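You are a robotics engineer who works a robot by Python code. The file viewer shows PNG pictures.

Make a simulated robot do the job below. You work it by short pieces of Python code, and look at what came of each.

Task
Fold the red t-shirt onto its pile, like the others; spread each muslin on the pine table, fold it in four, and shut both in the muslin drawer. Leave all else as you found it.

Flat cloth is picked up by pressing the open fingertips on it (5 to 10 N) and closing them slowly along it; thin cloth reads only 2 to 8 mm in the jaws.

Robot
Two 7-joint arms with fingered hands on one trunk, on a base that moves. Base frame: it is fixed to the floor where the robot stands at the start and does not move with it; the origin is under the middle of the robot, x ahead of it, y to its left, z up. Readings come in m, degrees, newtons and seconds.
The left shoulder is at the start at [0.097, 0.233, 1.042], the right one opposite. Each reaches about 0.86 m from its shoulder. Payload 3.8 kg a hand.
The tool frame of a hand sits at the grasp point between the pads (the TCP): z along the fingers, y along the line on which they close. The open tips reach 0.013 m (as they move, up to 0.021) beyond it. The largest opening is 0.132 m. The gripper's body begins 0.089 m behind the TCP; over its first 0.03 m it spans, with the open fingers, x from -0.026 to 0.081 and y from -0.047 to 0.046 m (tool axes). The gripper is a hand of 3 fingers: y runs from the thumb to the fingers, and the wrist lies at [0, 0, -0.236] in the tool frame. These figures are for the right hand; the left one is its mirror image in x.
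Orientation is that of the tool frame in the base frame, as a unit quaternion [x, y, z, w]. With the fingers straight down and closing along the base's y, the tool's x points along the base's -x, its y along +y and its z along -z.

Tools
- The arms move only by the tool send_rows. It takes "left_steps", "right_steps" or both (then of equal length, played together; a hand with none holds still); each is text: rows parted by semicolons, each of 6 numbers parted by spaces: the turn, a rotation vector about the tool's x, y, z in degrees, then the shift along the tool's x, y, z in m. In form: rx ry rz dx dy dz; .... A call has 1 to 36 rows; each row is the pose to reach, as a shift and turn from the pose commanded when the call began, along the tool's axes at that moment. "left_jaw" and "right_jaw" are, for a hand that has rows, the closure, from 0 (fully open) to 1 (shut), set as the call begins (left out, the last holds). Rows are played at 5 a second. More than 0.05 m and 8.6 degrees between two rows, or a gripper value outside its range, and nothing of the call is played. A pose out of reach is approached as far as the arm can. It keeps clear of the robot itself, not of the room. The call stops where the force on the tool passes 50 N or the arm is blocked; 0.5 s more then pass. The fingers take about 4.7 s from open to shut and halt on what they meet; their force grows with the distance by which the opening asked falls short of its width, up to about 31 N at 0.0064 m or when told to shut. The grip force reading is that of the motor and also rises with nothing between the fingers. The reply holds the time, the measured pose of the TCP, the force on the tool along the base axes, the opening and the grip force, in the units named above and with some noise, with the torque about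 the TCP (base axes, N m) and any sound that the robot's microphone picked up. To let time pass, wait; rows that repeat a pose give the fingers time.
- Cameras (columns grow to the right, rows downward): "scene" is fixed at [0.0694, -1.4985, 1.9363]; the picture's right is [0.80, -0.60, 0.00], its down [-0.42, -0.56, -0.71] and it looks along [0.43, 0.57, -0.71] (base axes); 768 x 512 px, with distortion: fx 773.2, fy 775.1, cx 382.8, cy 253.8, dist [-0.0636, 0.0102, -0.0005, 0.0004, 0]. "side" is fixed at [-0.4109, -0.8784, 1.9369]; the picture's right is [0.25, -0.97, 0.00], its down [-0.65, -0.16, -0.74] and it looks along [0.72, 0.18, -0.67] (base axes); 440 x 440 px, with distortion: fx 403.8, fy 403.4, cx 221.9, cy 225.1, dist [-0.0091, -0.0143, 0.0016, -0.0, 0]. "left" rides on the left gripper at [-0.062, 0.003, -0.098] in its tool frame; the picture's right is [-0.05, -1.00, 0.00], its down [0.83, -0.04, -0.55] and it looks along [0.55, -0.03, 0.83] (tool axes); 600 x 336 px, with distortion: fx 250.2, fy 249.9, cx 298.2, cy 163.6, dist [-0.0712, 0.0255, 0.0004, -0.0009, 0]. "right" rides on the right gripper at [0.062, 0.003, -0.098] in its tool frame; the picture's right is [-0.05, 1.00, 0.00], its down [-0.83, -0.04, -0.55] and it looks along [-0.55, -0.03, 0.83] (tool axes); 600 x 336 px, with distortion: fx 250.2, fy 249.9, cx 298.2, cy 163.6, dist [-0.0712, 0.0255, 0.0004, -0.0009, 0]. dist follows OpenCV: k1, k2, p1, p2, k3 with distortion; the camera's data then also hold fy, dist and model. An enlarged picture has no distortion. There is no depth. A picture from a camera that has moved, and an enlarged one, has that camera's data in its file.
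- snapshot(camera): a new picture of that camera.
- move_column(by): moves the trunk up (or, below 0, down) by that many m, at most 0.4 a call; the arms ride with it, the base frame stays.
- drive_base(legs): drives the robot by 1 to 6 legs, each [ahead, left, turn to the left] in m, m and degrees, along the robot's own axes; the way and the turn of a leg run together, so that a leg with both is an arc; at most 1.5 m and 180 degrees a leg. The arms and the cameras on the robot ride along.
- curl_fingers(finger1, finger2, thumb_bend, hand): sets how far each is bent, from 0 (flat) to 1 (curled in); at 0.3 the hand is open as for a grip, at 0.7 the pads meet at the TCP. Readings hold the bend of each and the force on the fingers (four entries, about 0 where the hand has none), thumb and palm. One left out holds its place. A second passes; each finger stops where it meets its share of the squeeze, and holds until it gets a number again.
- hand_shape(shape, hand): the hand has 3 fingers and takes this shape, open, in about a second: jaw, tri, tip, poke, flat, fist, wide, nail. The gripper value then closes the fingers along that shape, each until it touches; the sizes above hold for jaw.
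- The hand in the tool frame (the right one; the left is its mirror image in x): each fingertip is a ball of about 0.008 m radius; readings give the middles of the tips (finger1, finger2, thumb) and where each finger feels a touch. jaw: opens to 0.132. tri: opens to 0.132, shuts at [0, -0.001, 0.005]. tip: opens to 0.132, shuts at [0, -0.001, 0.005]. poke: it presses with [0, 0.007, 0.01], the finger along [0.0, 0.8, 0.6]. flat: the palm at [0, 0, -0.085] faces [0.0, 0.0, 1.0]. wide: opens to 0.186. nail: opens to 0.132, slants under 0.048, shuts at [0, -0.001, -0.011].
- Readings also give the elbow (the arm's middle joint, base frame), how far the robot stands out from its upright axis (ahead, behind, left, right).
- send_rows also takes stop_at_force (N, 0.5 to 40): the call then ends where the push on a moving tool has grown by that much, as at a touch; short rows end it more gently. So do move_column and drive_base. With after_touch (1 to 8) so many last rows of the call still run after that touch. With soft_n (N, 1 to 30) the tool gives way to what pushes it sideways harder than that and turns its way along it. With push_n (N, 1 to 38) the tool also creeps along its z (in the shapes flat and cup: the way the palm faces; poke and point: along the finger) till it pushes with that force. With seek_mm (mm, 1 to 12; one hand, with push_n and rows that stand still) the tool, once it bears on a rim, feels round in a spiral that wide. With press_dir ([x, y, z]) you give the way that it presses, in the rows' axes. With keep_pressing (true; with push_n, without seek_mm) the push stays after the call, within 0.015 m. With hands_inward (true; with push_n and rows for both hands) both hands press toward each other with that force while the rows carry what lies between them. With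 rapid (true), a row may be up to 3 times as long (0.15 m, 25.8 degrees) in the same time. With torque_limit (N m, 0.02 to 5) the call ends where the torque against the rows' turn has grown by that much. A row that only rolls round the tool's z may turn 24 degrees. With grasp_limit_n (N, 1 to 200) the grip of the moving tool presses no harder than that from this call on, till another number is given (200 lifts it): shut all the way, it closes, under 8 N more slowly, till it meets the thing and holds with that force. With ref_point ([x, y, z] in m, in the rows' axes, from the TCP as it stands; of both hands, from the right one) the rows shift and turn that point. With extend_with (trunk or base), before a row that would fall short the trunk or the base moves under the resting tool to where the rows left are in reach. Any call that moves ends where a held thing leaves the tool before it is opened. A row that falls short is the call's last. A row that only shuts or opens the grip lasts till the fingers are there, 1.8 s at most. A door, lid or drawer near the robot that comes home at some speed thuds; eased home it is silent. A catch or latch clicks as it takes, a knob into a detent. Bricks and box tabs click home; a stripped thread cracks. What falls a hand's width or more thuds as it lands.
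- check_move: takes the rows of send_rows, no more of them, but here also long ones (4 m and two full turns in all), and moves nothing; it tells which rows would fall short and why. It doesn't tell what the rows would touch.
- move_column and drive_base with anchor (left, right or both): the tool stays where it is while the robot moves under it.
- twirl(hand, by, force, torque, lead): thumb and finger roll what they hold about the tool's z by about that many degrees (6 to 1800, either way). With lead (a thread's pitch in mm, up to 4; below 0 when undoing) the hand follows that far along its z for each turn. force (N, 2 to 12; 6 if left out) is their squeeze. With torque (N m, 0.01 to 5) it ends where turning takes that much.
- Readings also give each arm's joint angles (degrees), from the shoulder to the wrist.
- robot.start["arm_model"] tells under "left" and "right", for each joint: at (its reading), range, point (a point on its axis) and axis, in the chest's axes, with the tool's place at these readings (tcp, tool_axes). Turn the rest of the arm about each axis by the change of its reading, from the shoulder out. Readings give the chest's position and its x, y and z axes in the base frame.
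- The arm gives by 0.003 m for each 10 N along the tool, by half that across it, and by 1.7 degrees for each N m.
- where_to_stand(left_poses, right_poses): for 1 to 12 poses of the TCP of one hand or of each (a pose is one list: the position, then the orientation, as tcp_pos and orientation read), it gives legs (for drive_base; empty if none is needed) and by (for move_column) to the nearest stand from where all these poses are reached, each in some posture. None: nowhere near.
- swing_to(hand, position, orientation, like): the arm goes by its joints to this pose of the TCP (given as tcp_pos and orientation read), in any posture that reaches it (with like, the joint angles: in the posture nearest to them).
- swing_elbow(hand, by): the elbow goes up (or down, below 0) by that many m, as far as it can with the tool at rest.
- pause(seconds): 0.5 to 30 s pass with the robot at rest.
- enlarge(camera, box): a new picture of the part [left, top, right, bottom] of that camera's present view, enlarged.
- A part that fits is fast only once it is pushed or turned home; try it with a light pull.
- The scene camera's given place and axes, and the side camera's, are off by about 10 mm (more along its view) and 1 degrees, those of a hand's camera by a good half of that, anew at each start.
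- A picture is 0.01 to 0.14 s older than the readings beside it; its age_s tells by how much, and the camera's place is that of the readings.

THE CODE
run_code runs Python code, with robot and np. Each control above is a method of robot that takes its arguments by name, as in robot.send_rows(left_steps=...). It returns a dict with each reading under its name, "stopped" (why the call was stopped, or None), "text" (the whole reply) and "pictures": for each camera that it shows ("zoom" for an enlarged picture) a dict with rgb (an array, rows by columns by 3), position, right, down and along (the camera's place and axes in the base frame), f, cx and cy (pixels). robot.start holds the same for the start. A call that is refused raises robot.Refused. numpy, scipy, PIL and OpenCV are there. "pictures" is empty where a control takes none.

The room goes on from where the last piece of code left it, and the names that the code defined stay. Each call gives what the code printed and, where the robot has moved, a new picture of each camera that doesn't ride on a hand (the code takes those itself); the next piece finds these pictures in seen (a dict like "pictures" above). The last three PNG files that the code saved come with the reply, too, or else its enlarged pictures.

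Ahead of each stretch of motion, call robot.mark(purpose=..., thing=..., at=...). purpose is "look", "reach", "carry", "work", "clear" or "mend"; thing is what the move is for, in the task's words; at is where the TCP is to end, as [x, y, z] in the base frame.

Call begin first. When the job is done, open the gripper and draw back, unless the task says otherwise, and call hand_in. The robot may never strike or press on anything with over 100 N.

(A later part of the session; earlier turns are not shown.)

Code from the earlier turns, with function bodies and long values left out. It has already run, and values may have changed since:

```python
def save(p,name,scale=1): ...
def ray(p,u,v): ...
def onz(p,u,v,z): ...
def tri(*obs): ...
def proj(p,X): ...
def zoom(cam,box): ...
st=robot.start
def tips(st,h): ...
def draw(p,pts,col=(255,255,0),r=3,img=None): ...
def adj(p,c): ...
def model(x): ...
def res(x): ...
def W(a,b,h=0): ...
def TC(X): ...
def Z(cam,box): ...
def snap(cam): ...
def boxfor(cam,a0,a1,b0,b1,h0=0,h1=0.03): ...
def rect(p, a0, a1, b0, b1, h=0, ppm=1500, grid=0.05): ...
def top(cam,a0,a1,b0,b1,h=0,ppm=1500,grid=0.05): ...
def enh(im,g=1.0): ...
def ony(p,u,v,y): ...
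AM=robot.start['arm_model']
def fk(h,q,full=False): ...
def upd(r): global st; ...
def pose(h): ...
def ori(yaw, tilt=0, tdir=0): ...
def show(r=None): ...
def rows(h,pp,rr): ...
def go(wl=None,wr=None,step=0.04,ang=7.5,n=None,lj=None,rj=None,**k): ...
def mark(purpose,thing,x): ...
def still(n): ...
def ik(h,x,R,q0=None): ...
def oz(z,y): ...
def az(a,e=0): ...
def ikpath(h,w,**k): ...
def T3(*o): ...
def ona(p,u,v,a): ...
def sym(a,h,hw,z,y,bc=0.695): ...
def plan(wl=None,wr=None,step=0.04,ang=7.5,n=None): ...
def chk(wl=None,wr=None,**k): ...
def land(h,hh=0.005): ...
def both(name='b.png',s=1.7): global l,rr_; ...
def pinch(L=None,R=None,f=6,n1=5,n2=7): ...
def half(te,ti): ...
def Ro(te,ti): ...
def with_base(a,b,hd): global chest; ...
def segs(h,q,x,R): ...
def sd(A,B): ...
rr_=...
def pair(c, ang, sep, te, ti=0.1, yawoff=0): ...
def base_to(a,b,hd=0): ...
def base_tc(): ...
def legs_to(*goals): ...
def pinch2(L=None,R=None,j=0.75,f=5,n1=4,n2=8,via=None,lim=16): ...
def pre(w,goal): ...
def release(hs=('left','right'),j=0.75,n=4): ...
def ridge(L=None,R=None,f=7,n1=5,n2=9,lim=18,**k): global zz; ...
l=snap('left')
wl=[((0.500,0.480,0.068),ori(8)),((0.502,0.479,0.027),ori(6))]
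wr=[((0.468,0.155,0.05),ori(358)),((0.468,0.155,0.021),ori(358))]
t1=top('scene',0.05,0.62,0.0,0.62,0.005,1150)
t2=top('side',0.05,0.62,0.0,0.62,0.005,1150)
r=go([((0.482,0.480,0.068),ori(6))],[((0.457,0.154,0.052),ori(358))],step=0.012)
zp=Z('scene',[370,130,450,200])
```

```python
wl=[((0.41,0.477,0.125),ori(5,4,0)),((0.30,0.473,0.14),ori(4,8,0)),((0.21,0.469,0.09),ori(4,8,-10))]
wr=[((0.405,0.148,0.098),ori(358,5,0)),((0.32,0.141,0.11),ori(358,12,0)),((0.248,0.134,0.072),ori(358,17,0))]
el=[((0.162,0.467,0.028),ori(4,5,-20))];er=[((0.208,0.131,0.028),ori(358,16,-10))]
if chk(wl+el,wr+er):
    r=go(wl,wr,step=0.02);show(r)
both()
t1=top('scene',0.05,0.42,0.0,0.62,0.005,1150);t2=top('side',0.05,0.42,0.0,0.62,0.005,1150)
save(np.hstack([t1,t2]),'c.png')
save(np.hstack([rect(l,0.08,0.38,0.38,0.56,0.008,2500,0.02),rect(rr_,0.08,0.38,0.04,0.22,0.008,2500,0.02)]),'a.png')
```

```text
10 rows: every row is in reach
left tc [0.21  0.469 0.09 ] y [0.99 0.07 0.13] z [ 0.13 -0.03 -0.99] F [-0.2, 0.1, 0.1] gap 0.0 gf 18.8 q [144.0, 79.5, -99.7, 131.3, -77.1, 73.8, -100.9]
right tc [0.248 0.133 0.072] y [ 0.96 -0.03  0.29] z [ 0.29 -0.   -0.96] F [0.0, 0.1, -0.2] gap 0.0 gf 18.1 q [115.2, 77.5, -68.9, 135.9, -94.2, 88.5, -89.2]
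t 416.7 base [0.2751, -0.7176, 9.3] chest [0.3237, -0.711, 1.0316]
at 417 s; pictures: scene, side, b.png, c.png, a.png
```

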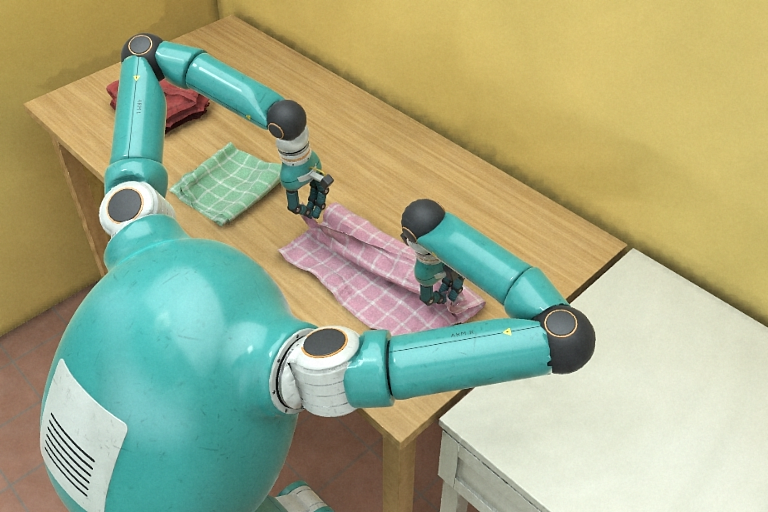

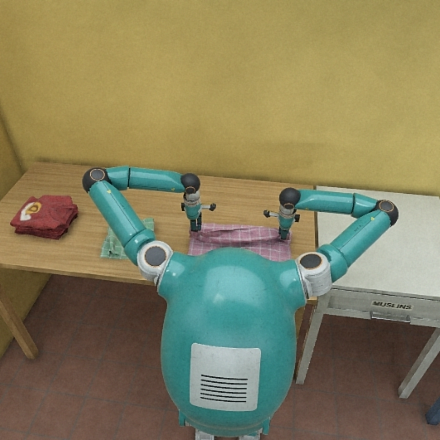

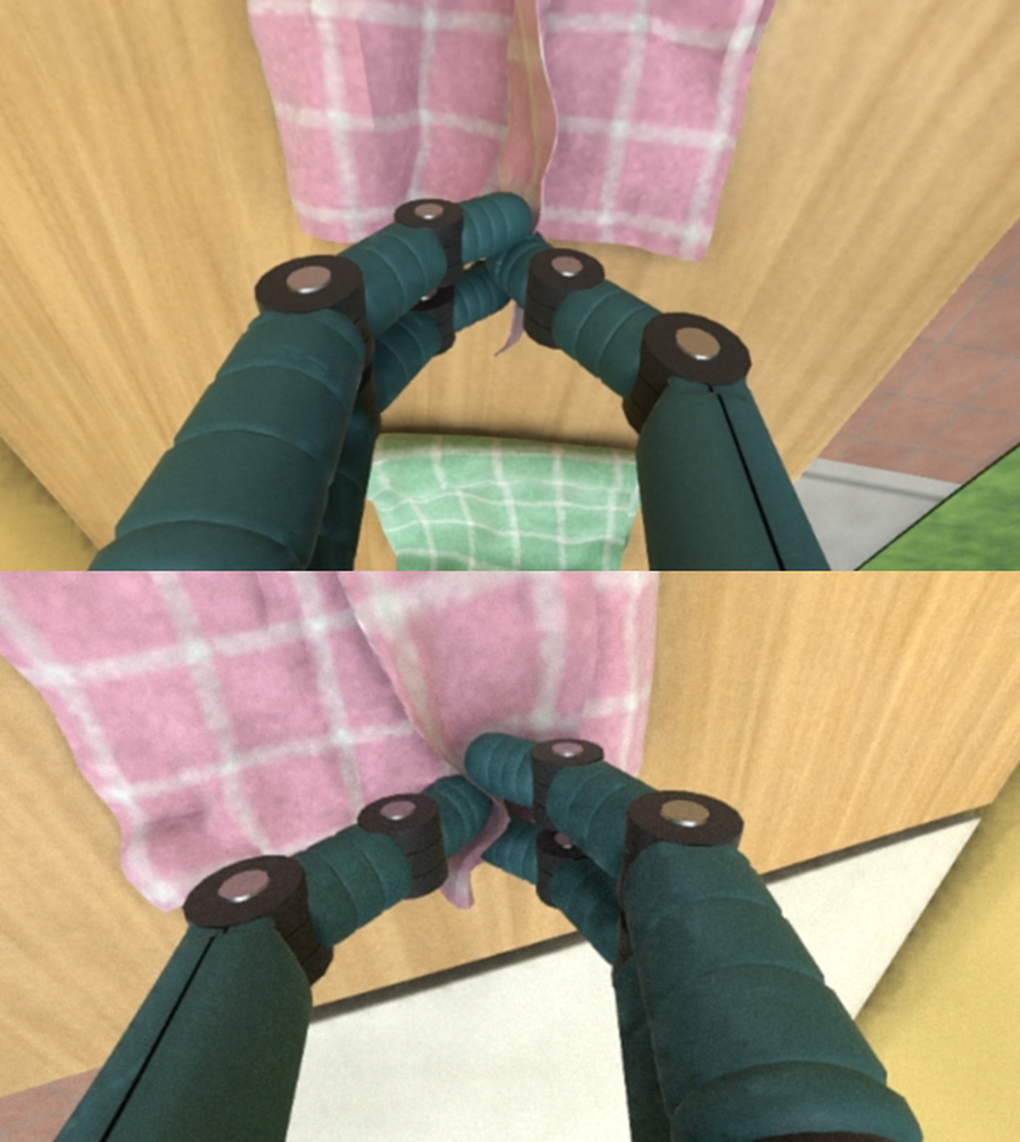

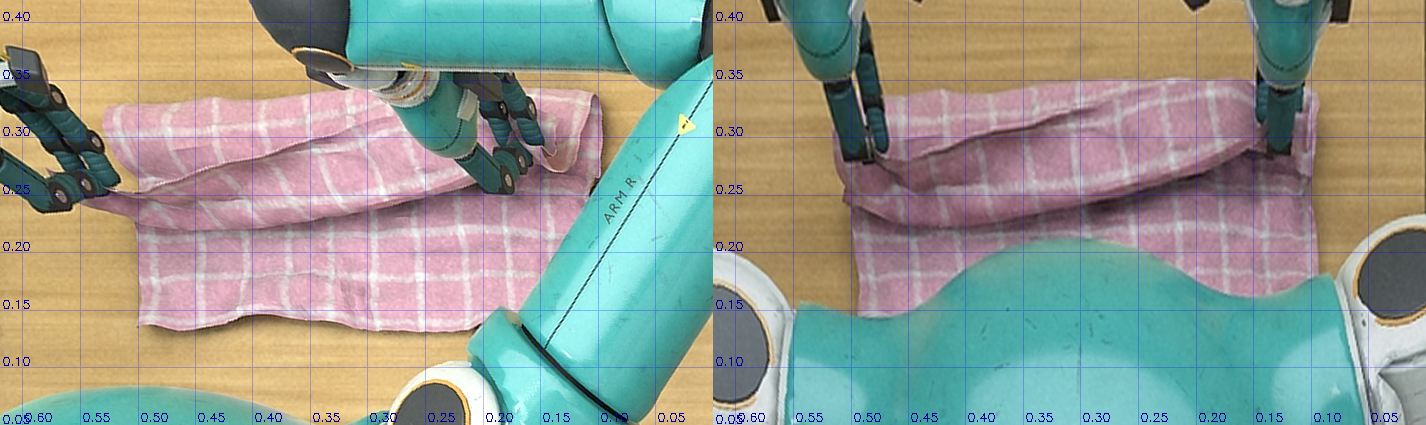

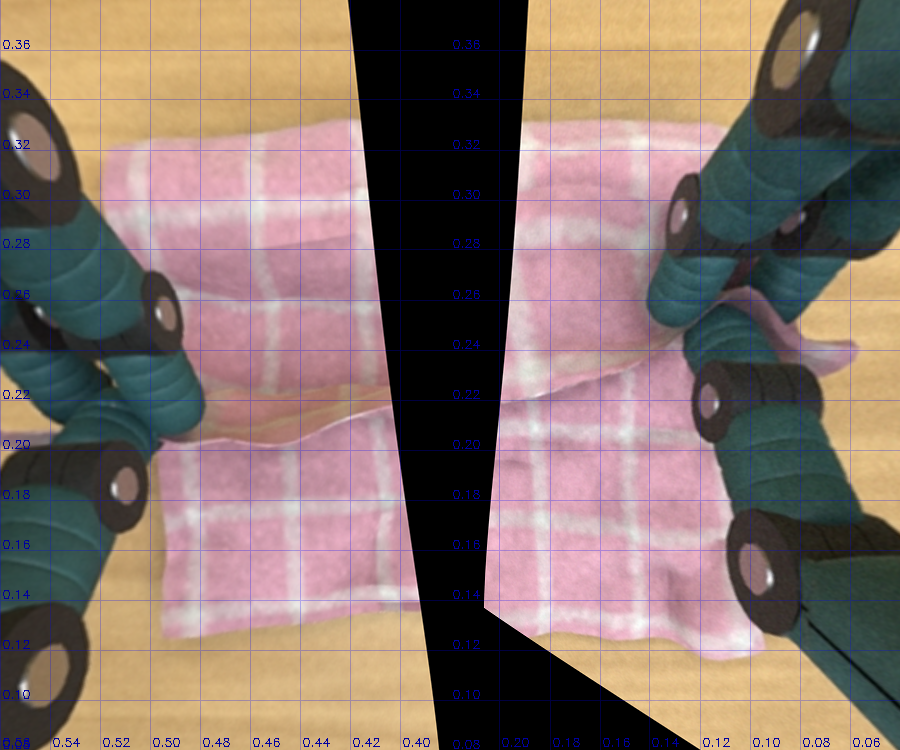

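```python
el=[((0.158,0.467,0.028),ori(4,4,-20))];er=[((0.205,0.131,0.028),ori(358,16,-10))]
r=go(el,er,step=0.015);show(r)
t2=top('side',0.05,0.42,0.0,0.62,0.012,1150)
wl=[((0.153,0.467,0.045),ori(4,3,-20)),((0.15,0.46,0.08),ori(6,2,-20))]
wr=[((0.188,0.131,0.038),ori(358,11,-10)),((0.168,0.131,0.08),ori(356,4,-20))]
if chk(wl,wr):
    mark('clear','pink muslin',(0.168,0.131,0.08))
    release(j=0.78,n=3)
    r=go(wl,wr,step=0.012,ang=4);show(r)
both()
save(np.hstack([top('scene',0.05,0.42,0.0,0.62,0.012,1150),top('side',0.05,0.42,0.0,0.62,0.012,1150)]),'c.png')
save(np.hstack([rect(l,0.08,0.38,0.38,0.56,0.012,2500,0.02),rect(rr_,0.08,0.38,0.04,0.22,0.012,2500,0.02)]),'a.png')
```

```text
left tc [0.158 0.467 0.028] y [0.99 0.07 0.07] z [ 0.07 -0.03 -1.  ] F [-0.2, 0.2, 0.1] gap 0.0 gf 18.0 q [139.1, 78.8, -104.2, 141.0, -85.0, 68.0, -91.4]
right tc [0.205 0.132 0.028] y [ 0.96 -0.04  0.27] z [ 0.27 -0.04 -0.96] F [-0.1, -0.1, 0.2] gap 0.0 gf 18.2 q [111.1, 74.6, -71.9, 143.7, -99.9, 90.0, -79.1]
t 418.4 base [0.2751, -0.7176, 9.3] chest [0.3238, -0.7108, 1.0308]
2 rows: every row is in reach
left tc [0.15 0.46 0.08] y [0.99 0.1  0.03] z [ 0.03 -0.01 -1.  ] F [-0.4, 0.3, 0.1] gap 0.0301 gf 0.0 q [146.3, 78.9, -100.6, 138.5, -72.0, 73.8, -93.2]
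right tc [0.168 0.131 0.079] y [ 1.   -0.06  0.08] z [ 0.07 -0.02 -1.  ] F [-0.1, -0.3, -0.2] gap 0.031 gf 0.0 q [116.6, 77.6, -64.8, 140.5, -77.3, 92.0, -82.6]
t 421.5 base [0.2751, -0.7176, 9.3] chest [0.3238, -0.711, 1.0306]
at 421 s; pictures: scene, side, b.png, c.png, a.png
```

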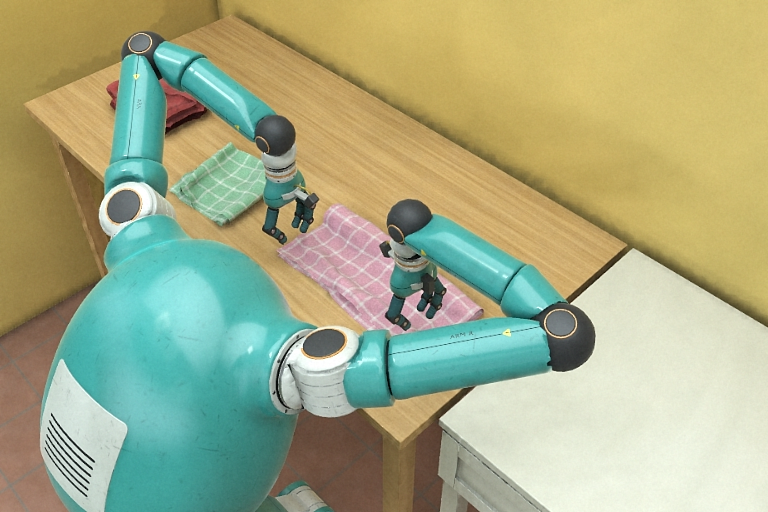

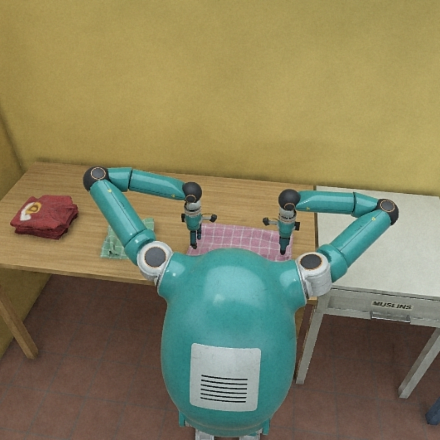

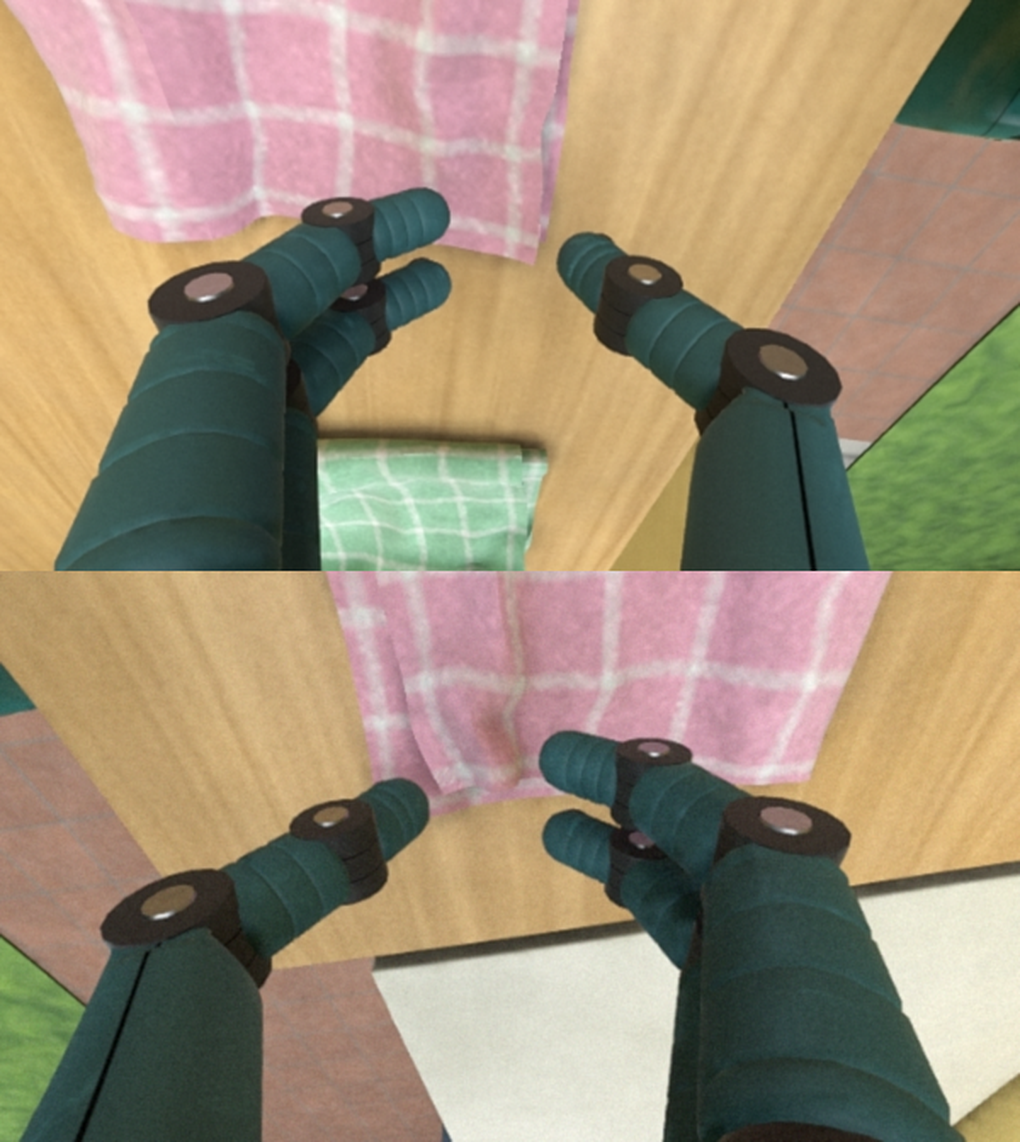

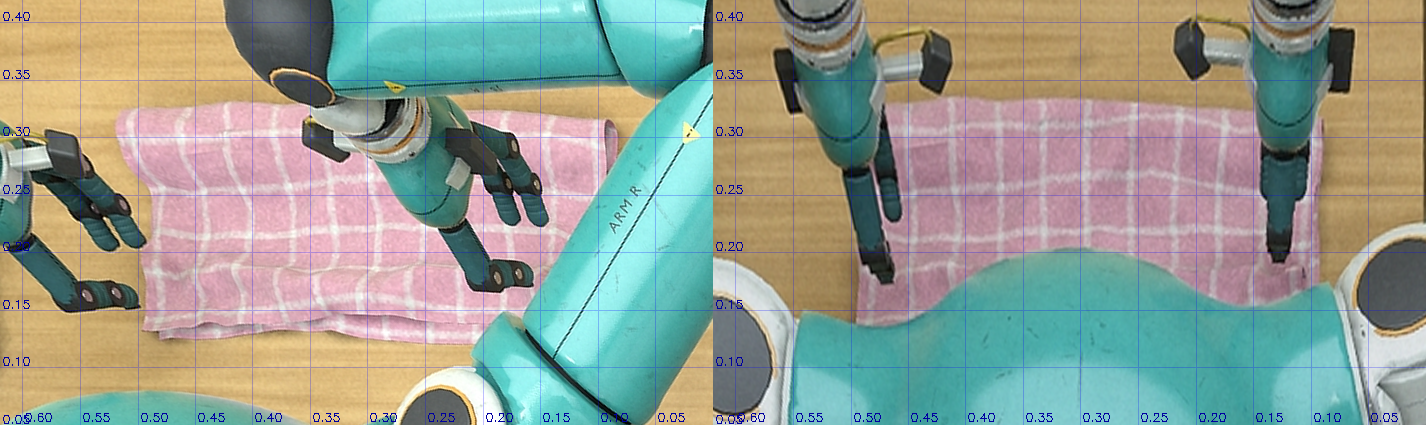

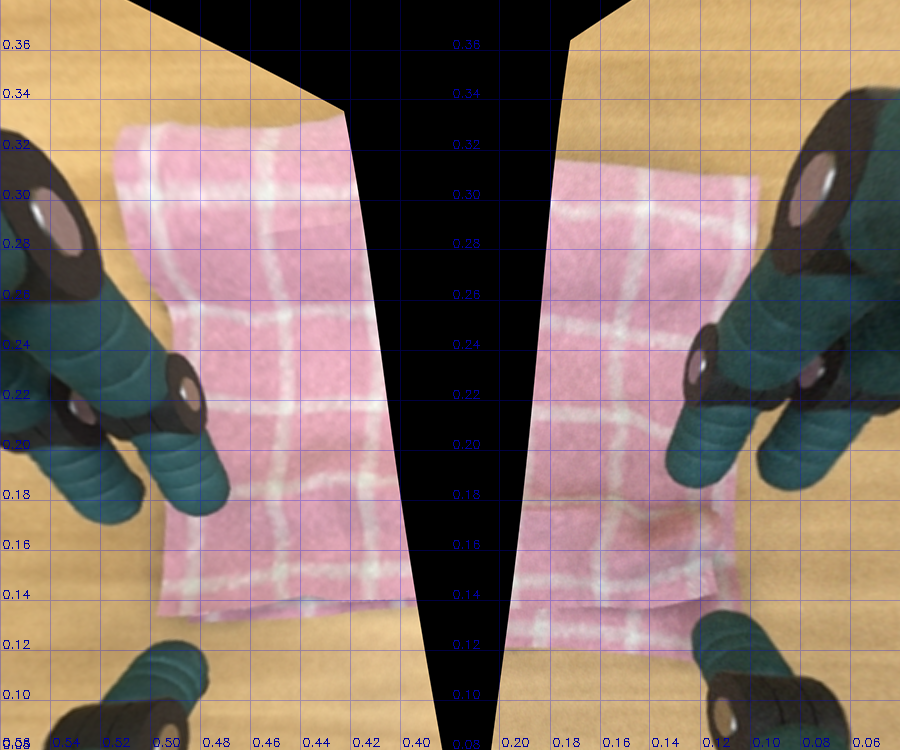

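```python
show()
save(snap('scene'),'a.png',1.6)
save(np.hstack([top('scene',0.0,0.5,0.0,0.95,ppm=1100)]),'b.png')
save(snap('side'),'c.png',2)
```

```text
left tc [0.15 0.46 0.08] y [0.99 0.1  0.03] z [ 0.03 -0.01 -1.  ] F [-0.4, 0.3, 0.1] gap 0.0301 gf 0.0 q [146.3, 78.9, -100.6, 138.5, -72.0, 73.8, -93.2]
right tc [0.168 0.131 0.079] y [ 1.   -0.06  0.08] z [ 0.07 -0.02 -1.  ] F [-0.1, -0.3, -0.2] gap 0.031 gf 0.0 q [116.6, 77.6, -64.8, 140.5, -77.3, 92.0, -82.6]
t 421.5 base [0.2751, -0.7176, 9.3] chest [0.3238, -0.711, 1.0306]
at 421 s; pictures: a.png, b.png, c.png
```

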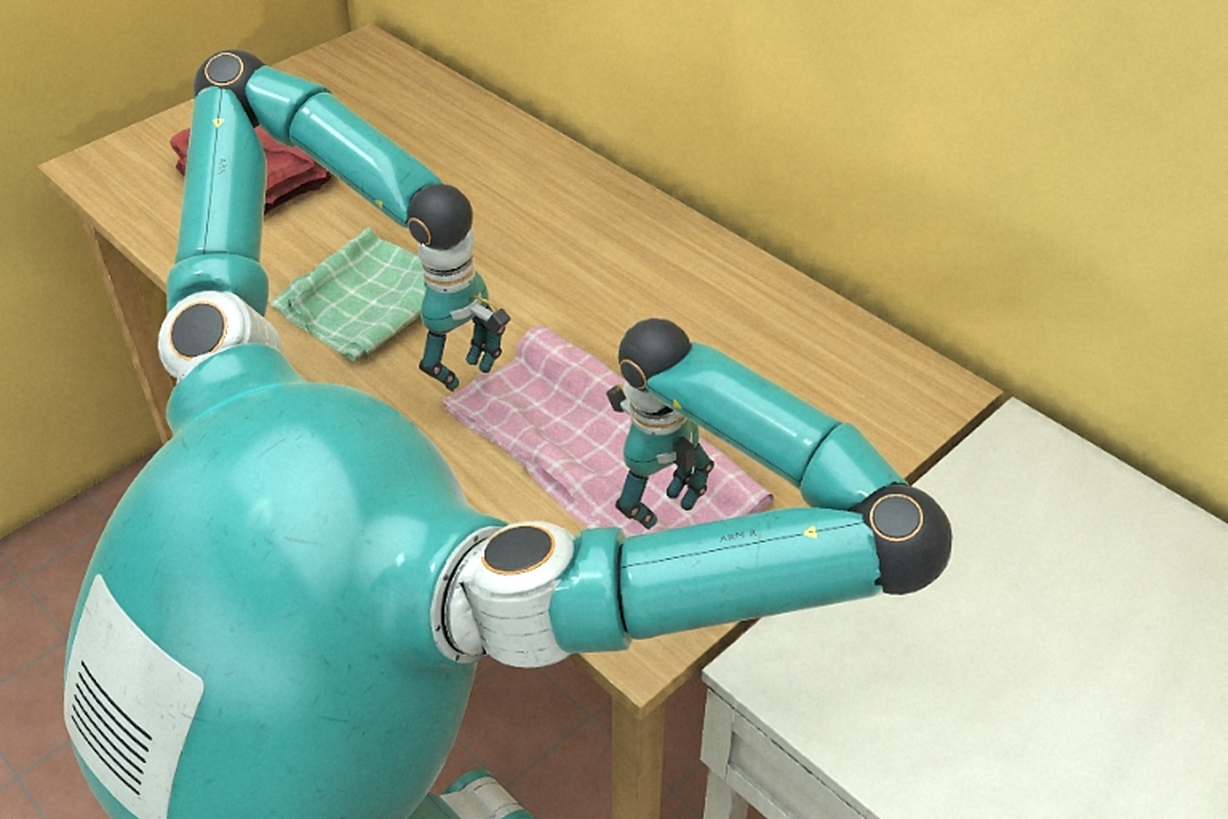

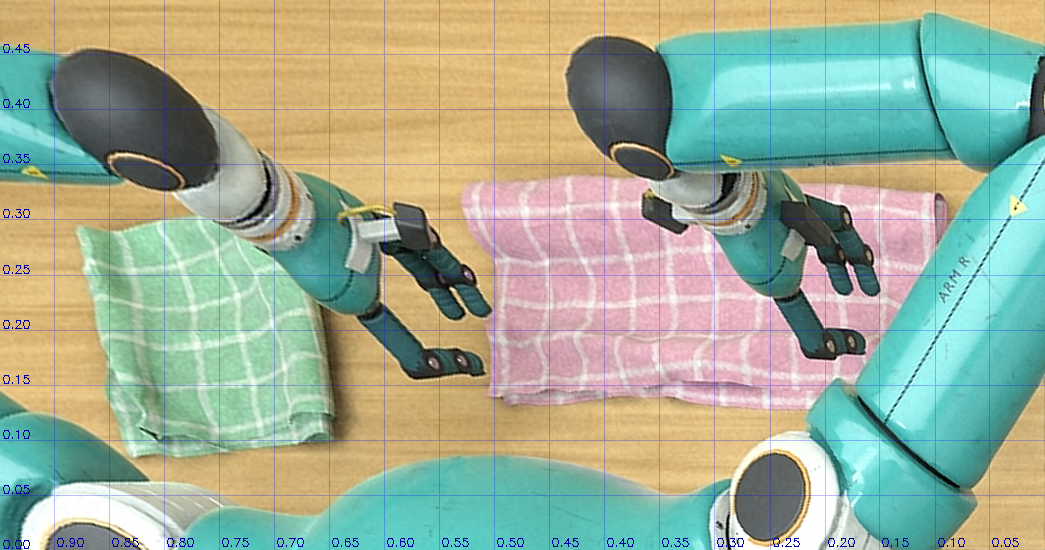

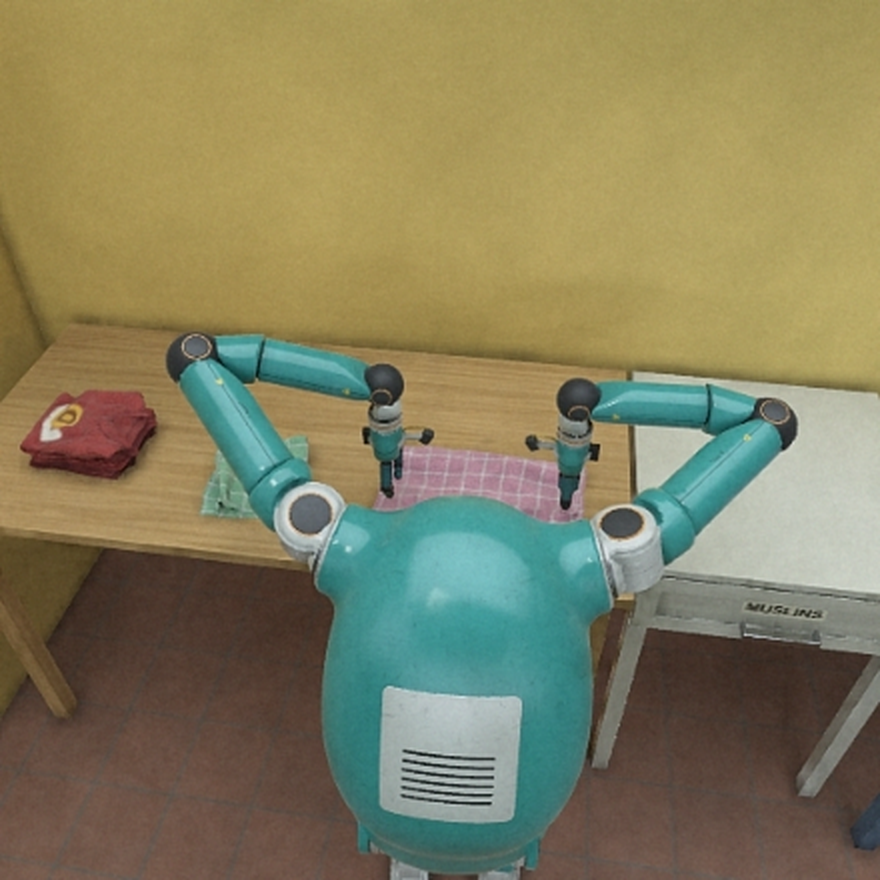

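```python
both()
save(np.vstack([rect(l,0.05,0.40,0.03,0.58,0.006,1600),rect(rr_,0.05,0.40,0.03,0.58,0.006,1600)]),'a.png')
save(top('scene',0.05,0.40,0.03,0.58,0.006,ppm=2000),'c.png')
```

```text
at 421 s; pictures: b.png, a.png, c.png
```

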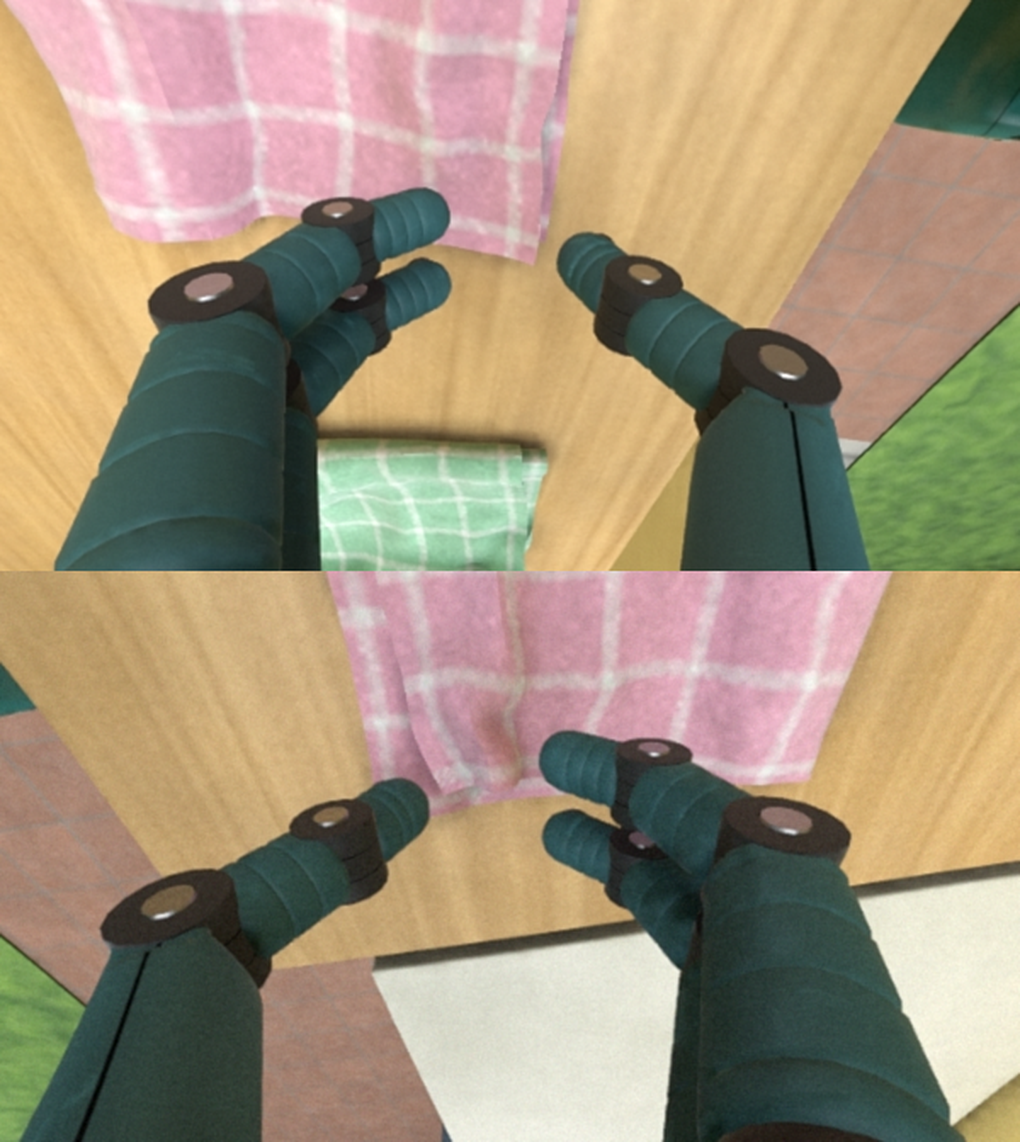

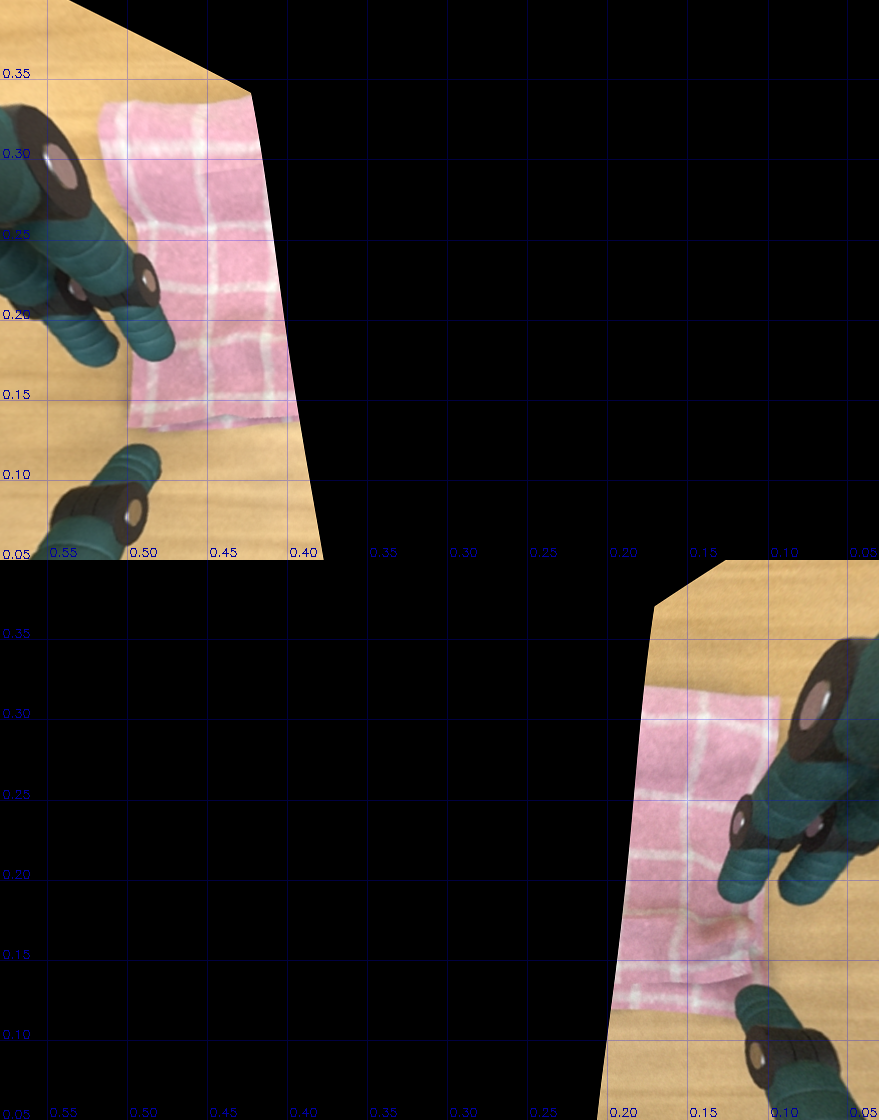

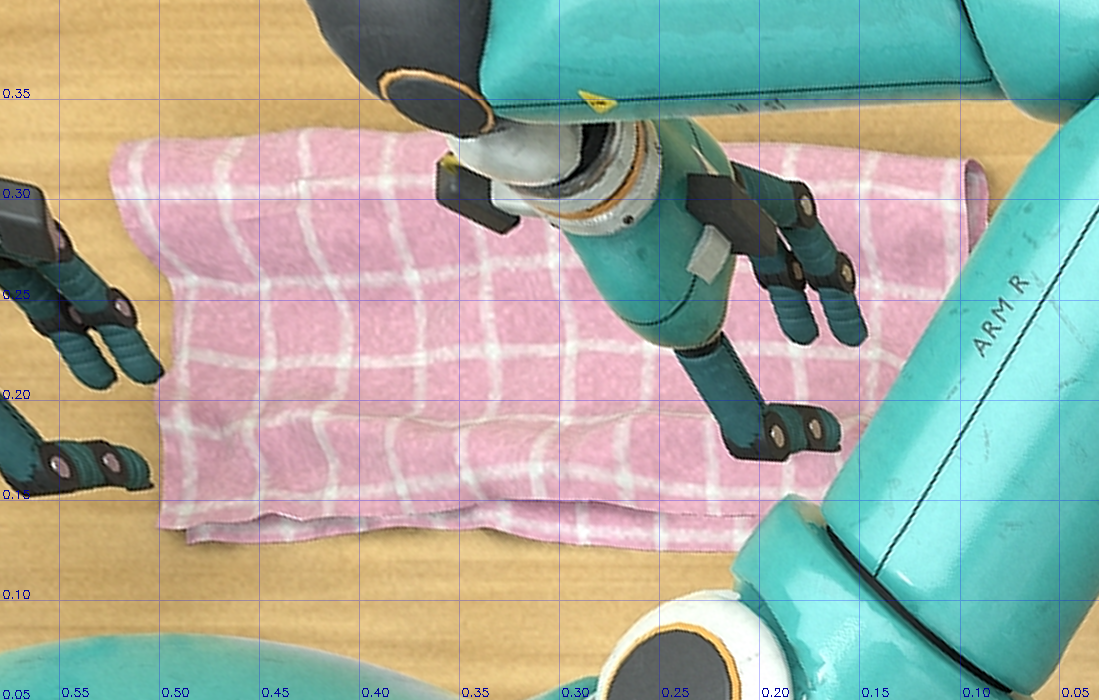

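```python
print(AM['left']['range'])
for h,a,yw in(('left',0.166,108),('right',0.303,288)):
    for b in(0.295,0.38,0.2):
        for hh,t in((0.02,0),(0.15,0),(0.22,0),(0.22,12),(0.22,25)):
            print(h,b,hh,t,ik(h,(a,b,hh),ori(yw,t,0)))
zc=Z('scene',[270,195,500,345]);save(zc,'c.png',1.5)
zs=Z('side',[180,210,305,275]);save(zs,'a.png',1.8)
```

```text
[[-66.0, 170.0], [-23.0, 147.0], [-147.0, 147.0], [2.0, 144.0], [-164.0, 164.0], [-115.0, 115.0], [-172.0, 172.0]]
left 0.295 0.02 0 (array([ 154.,   39., -113.,  120.,  -67.,   53.,   21.]), 0.0)
left 0.295 0.15 0 (array([ 167.,   46., -108.,  114.,  -48.,   67.,    8.]), 0.0)
left 0.295 0.22 0 (array([167.,  49., -99., 107., -45.,  80.,   7.]), 0.0)
left 0.295 0.22 12 (array([167.,  50., -93., 116., -57.,  78.,  19.]), 0.0)
left 0.295 0.22 25 (array([167.,  50., -89., 124., -70.,  80.,  31.]), 0.0)
left 0.38 0.02 0 (array([ 147.,   56., -110.,  130.,  -76.,   60.,   18.]), 0.0)
left 0.38 0.15 0 (array([ 167.,   61., -111.,  123.,  -52.,   70.,    4.]), 0.0)
left 0.38 0.22 0 (array([ 167.,   64., -101.,  116.,  -47.,   83.,    3.]), 0.0)
left 0.38 0.22 12 (array([167.,  66., -95., 125., -58.,  81.,  13.]), 0.0)
left 0.38 0.22 25 (array([167.,  67., -90., 135., -69.,  81.,  25.]), 0.0)
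left 0.2 0.02 0 (array([ 159.,   21., -114.,  104.,  -53.,   50.,   16.]), 0.0)
left 0.2 0.15 0 (array([ 167.,   30., -105.,   99.,  -43.,   67.,   10.]), 0.0)
left 0.2 0.22 0 (array([167.,  32., -97.,  92., -43.,  80.,   9.]), 0.0)
left 0.2 0.22 12 (array([167.,  33., -91., 100., -56.,  79.,  21.]), 0.0)
left 0.2 0.22 25 (array([167.,  33., -87., 109., -70.,  81.,  33.]), 0.0)
right 0.295 0.02 0 (array([118.,  43., -76.,  95., -87.,  89., -27.]), 0.0)
right 0.295 0.15 0 (array([132.,  45., -73.,  89., -74.,  98., -30.]), 0.0)
right 0.295 0.22 0 (array([139.,  44., -72.,  82., -69., 104., -33.]), 0.0)
right 0.295 0.22 12 (array([140.,  47., -71.,  93., -78., 100., -26.]), 0.0)
right 0.295 0.22 25 (array([139.,  48., -69., 105., -90., 100., -18.]), 0.0)
right 0.38 0.02 0 (array([122.,  28., -77.,  80., -86.,  89., -26.]), 0.0)
right 0.38 0.15 0 (array([135.,  30., -74.,  74., -75.,  98., -30.]), 0.0)
right 0.38 0.22 0 (array([142.,  29., -73.,  66., -72., 104., -33.]), 0.0)
right 0.38 0.22 12 (array([143.,  32., -73.,  79., -80., 100., -26.]), 0.0)
right 0.38 0.22 25 (array([143.,  34., -72.,  91., -91.,  99., -17.]), 0.0)
right 0.2 0.02 0 (array([114.,  59., -74., 106., -86.,  89., -32.]), 0.0)
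right 0.2 0.15 0 (array([128.,  60., -71., 100., -73.,  99., -34.]), 0.0)
right 0.2 0.22 0 (array([136.,  59., -70.,  93., -68., 106., -37.]), 0.0)
right 0.2 0.22 12 (array([136.,  62., -68., 104., -77., 102., -31.]), 0.0)
right 0.2 0.22 25 (array([134.,  65., -65., 116., -87., 100., -23.]), 0.0)
at 421 s; pictures: c.png, a.png
```

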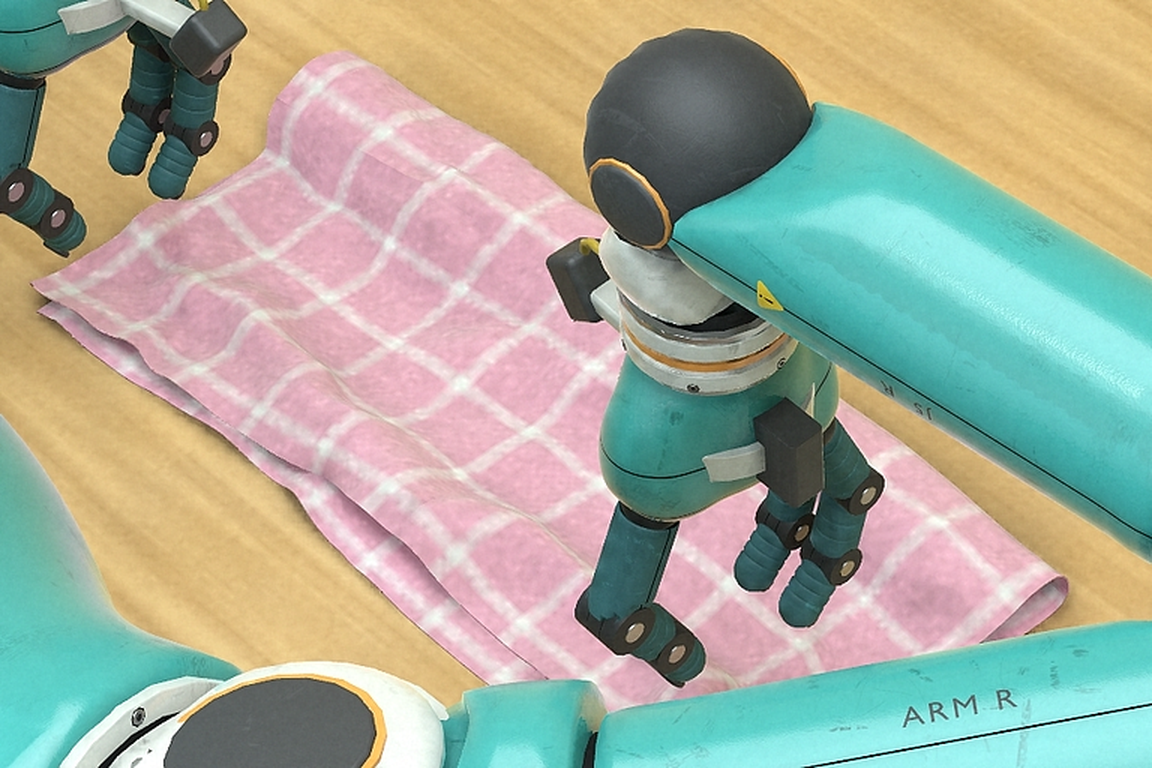

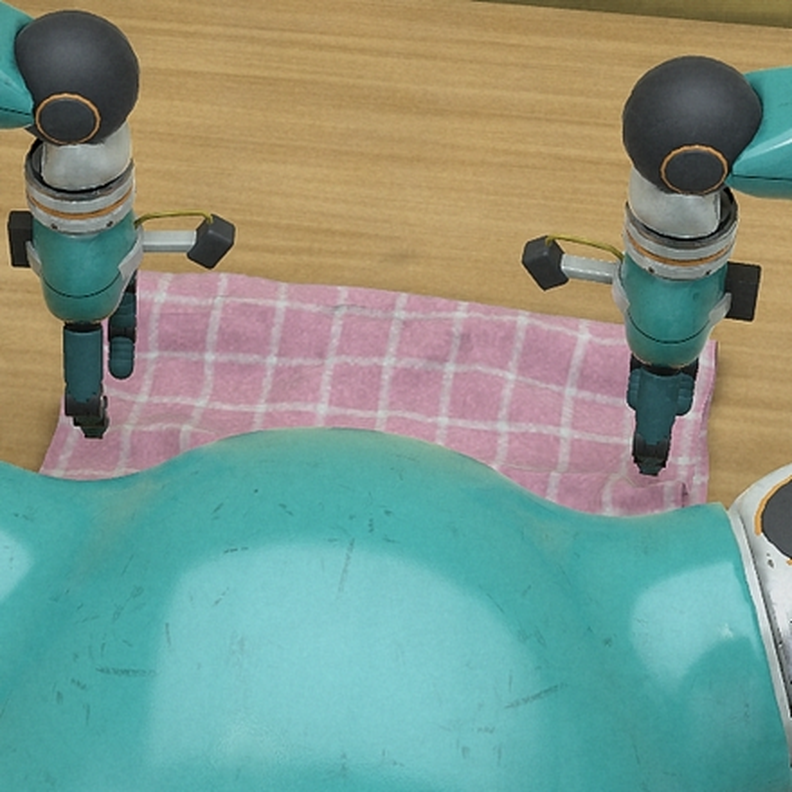

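```python
print('farR',T3((zc,1065,580,1.5),(zs,717,343,1.8)))
wl=[((0.152,0.395,0.085),ori(68)),((0.162,0.297,0.065),ori(108))]
wr=[((0.265,0.195,0.088),ori(314)),((0.303,0.296,0.065),ori(288))]
dl=[((0.165,0.297,0.02),None),((0.165,0.31,0.12),None),((0.165,0.345,0.225),None),((0.165,0.24,0.14),ori(108,8,108)),((0.165,0.125,0.032),ori(108,22,108))]
dr=[((0.303,0.296,0.02),None),((0.303,0.31,0.12),None),((0.303,0.345,0.225),None),((0.303,0.24,0.14),ori(288,8,108)),((0.303,0.125,0.032),ori(288,22,108))]
if chk(wl+dl,wr+dr):
    mark('reach','pink muslin',(0.303,0.296,0.017))
    r=go(wl,wr,lj=0.66,rj=0.66);show(r)
both()
save(np.hstack([rect(l,0.09,0.36,0.16,0.44,0.008,2000,0.02),rect(rr_,0.09,0.36,0.16,0.44,0.008,2000,0.02)]),'a.png',1.2)
save(np.hstack([top('scene',0.05,0.40,0.05,0.55,0.008,1400),top('side',0.05,0.40,0.05,0.55,0.008,1400)]),'c.png')
```

```text
farR (array([0.3139, 0.0892, 0.0133]), [0.0004, 0.0004])
30 rows: every row is in reach
left tc [0.163 0.297 0.065] y [-0.31  0.95  0.  ] z [-0.  0. -1.] F [-0.3, 0.3, 0.2] gap 0.0458 gf 0.1 q [151.6, 44.1, -102.9, 119.6, -64.9, 64.0, 20.7]
right tc [0.304 0.295 0.064] y [ 0.3  -0.95  0.  ] z [-0. -0. -1.] F [0.0, -0.1, 0.1] gap 0.0458 gf 0.1 q [122.4, 43.7, -73.9, 93.7, -82.6, 92.7, -27.0]
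t 424.9 base [0.2751, -0.7176, 9.3] chest [0.3237, -0.7109, 1.0305]
at 425 s; pictures: scene, side, b.png, a.png, c.png
```

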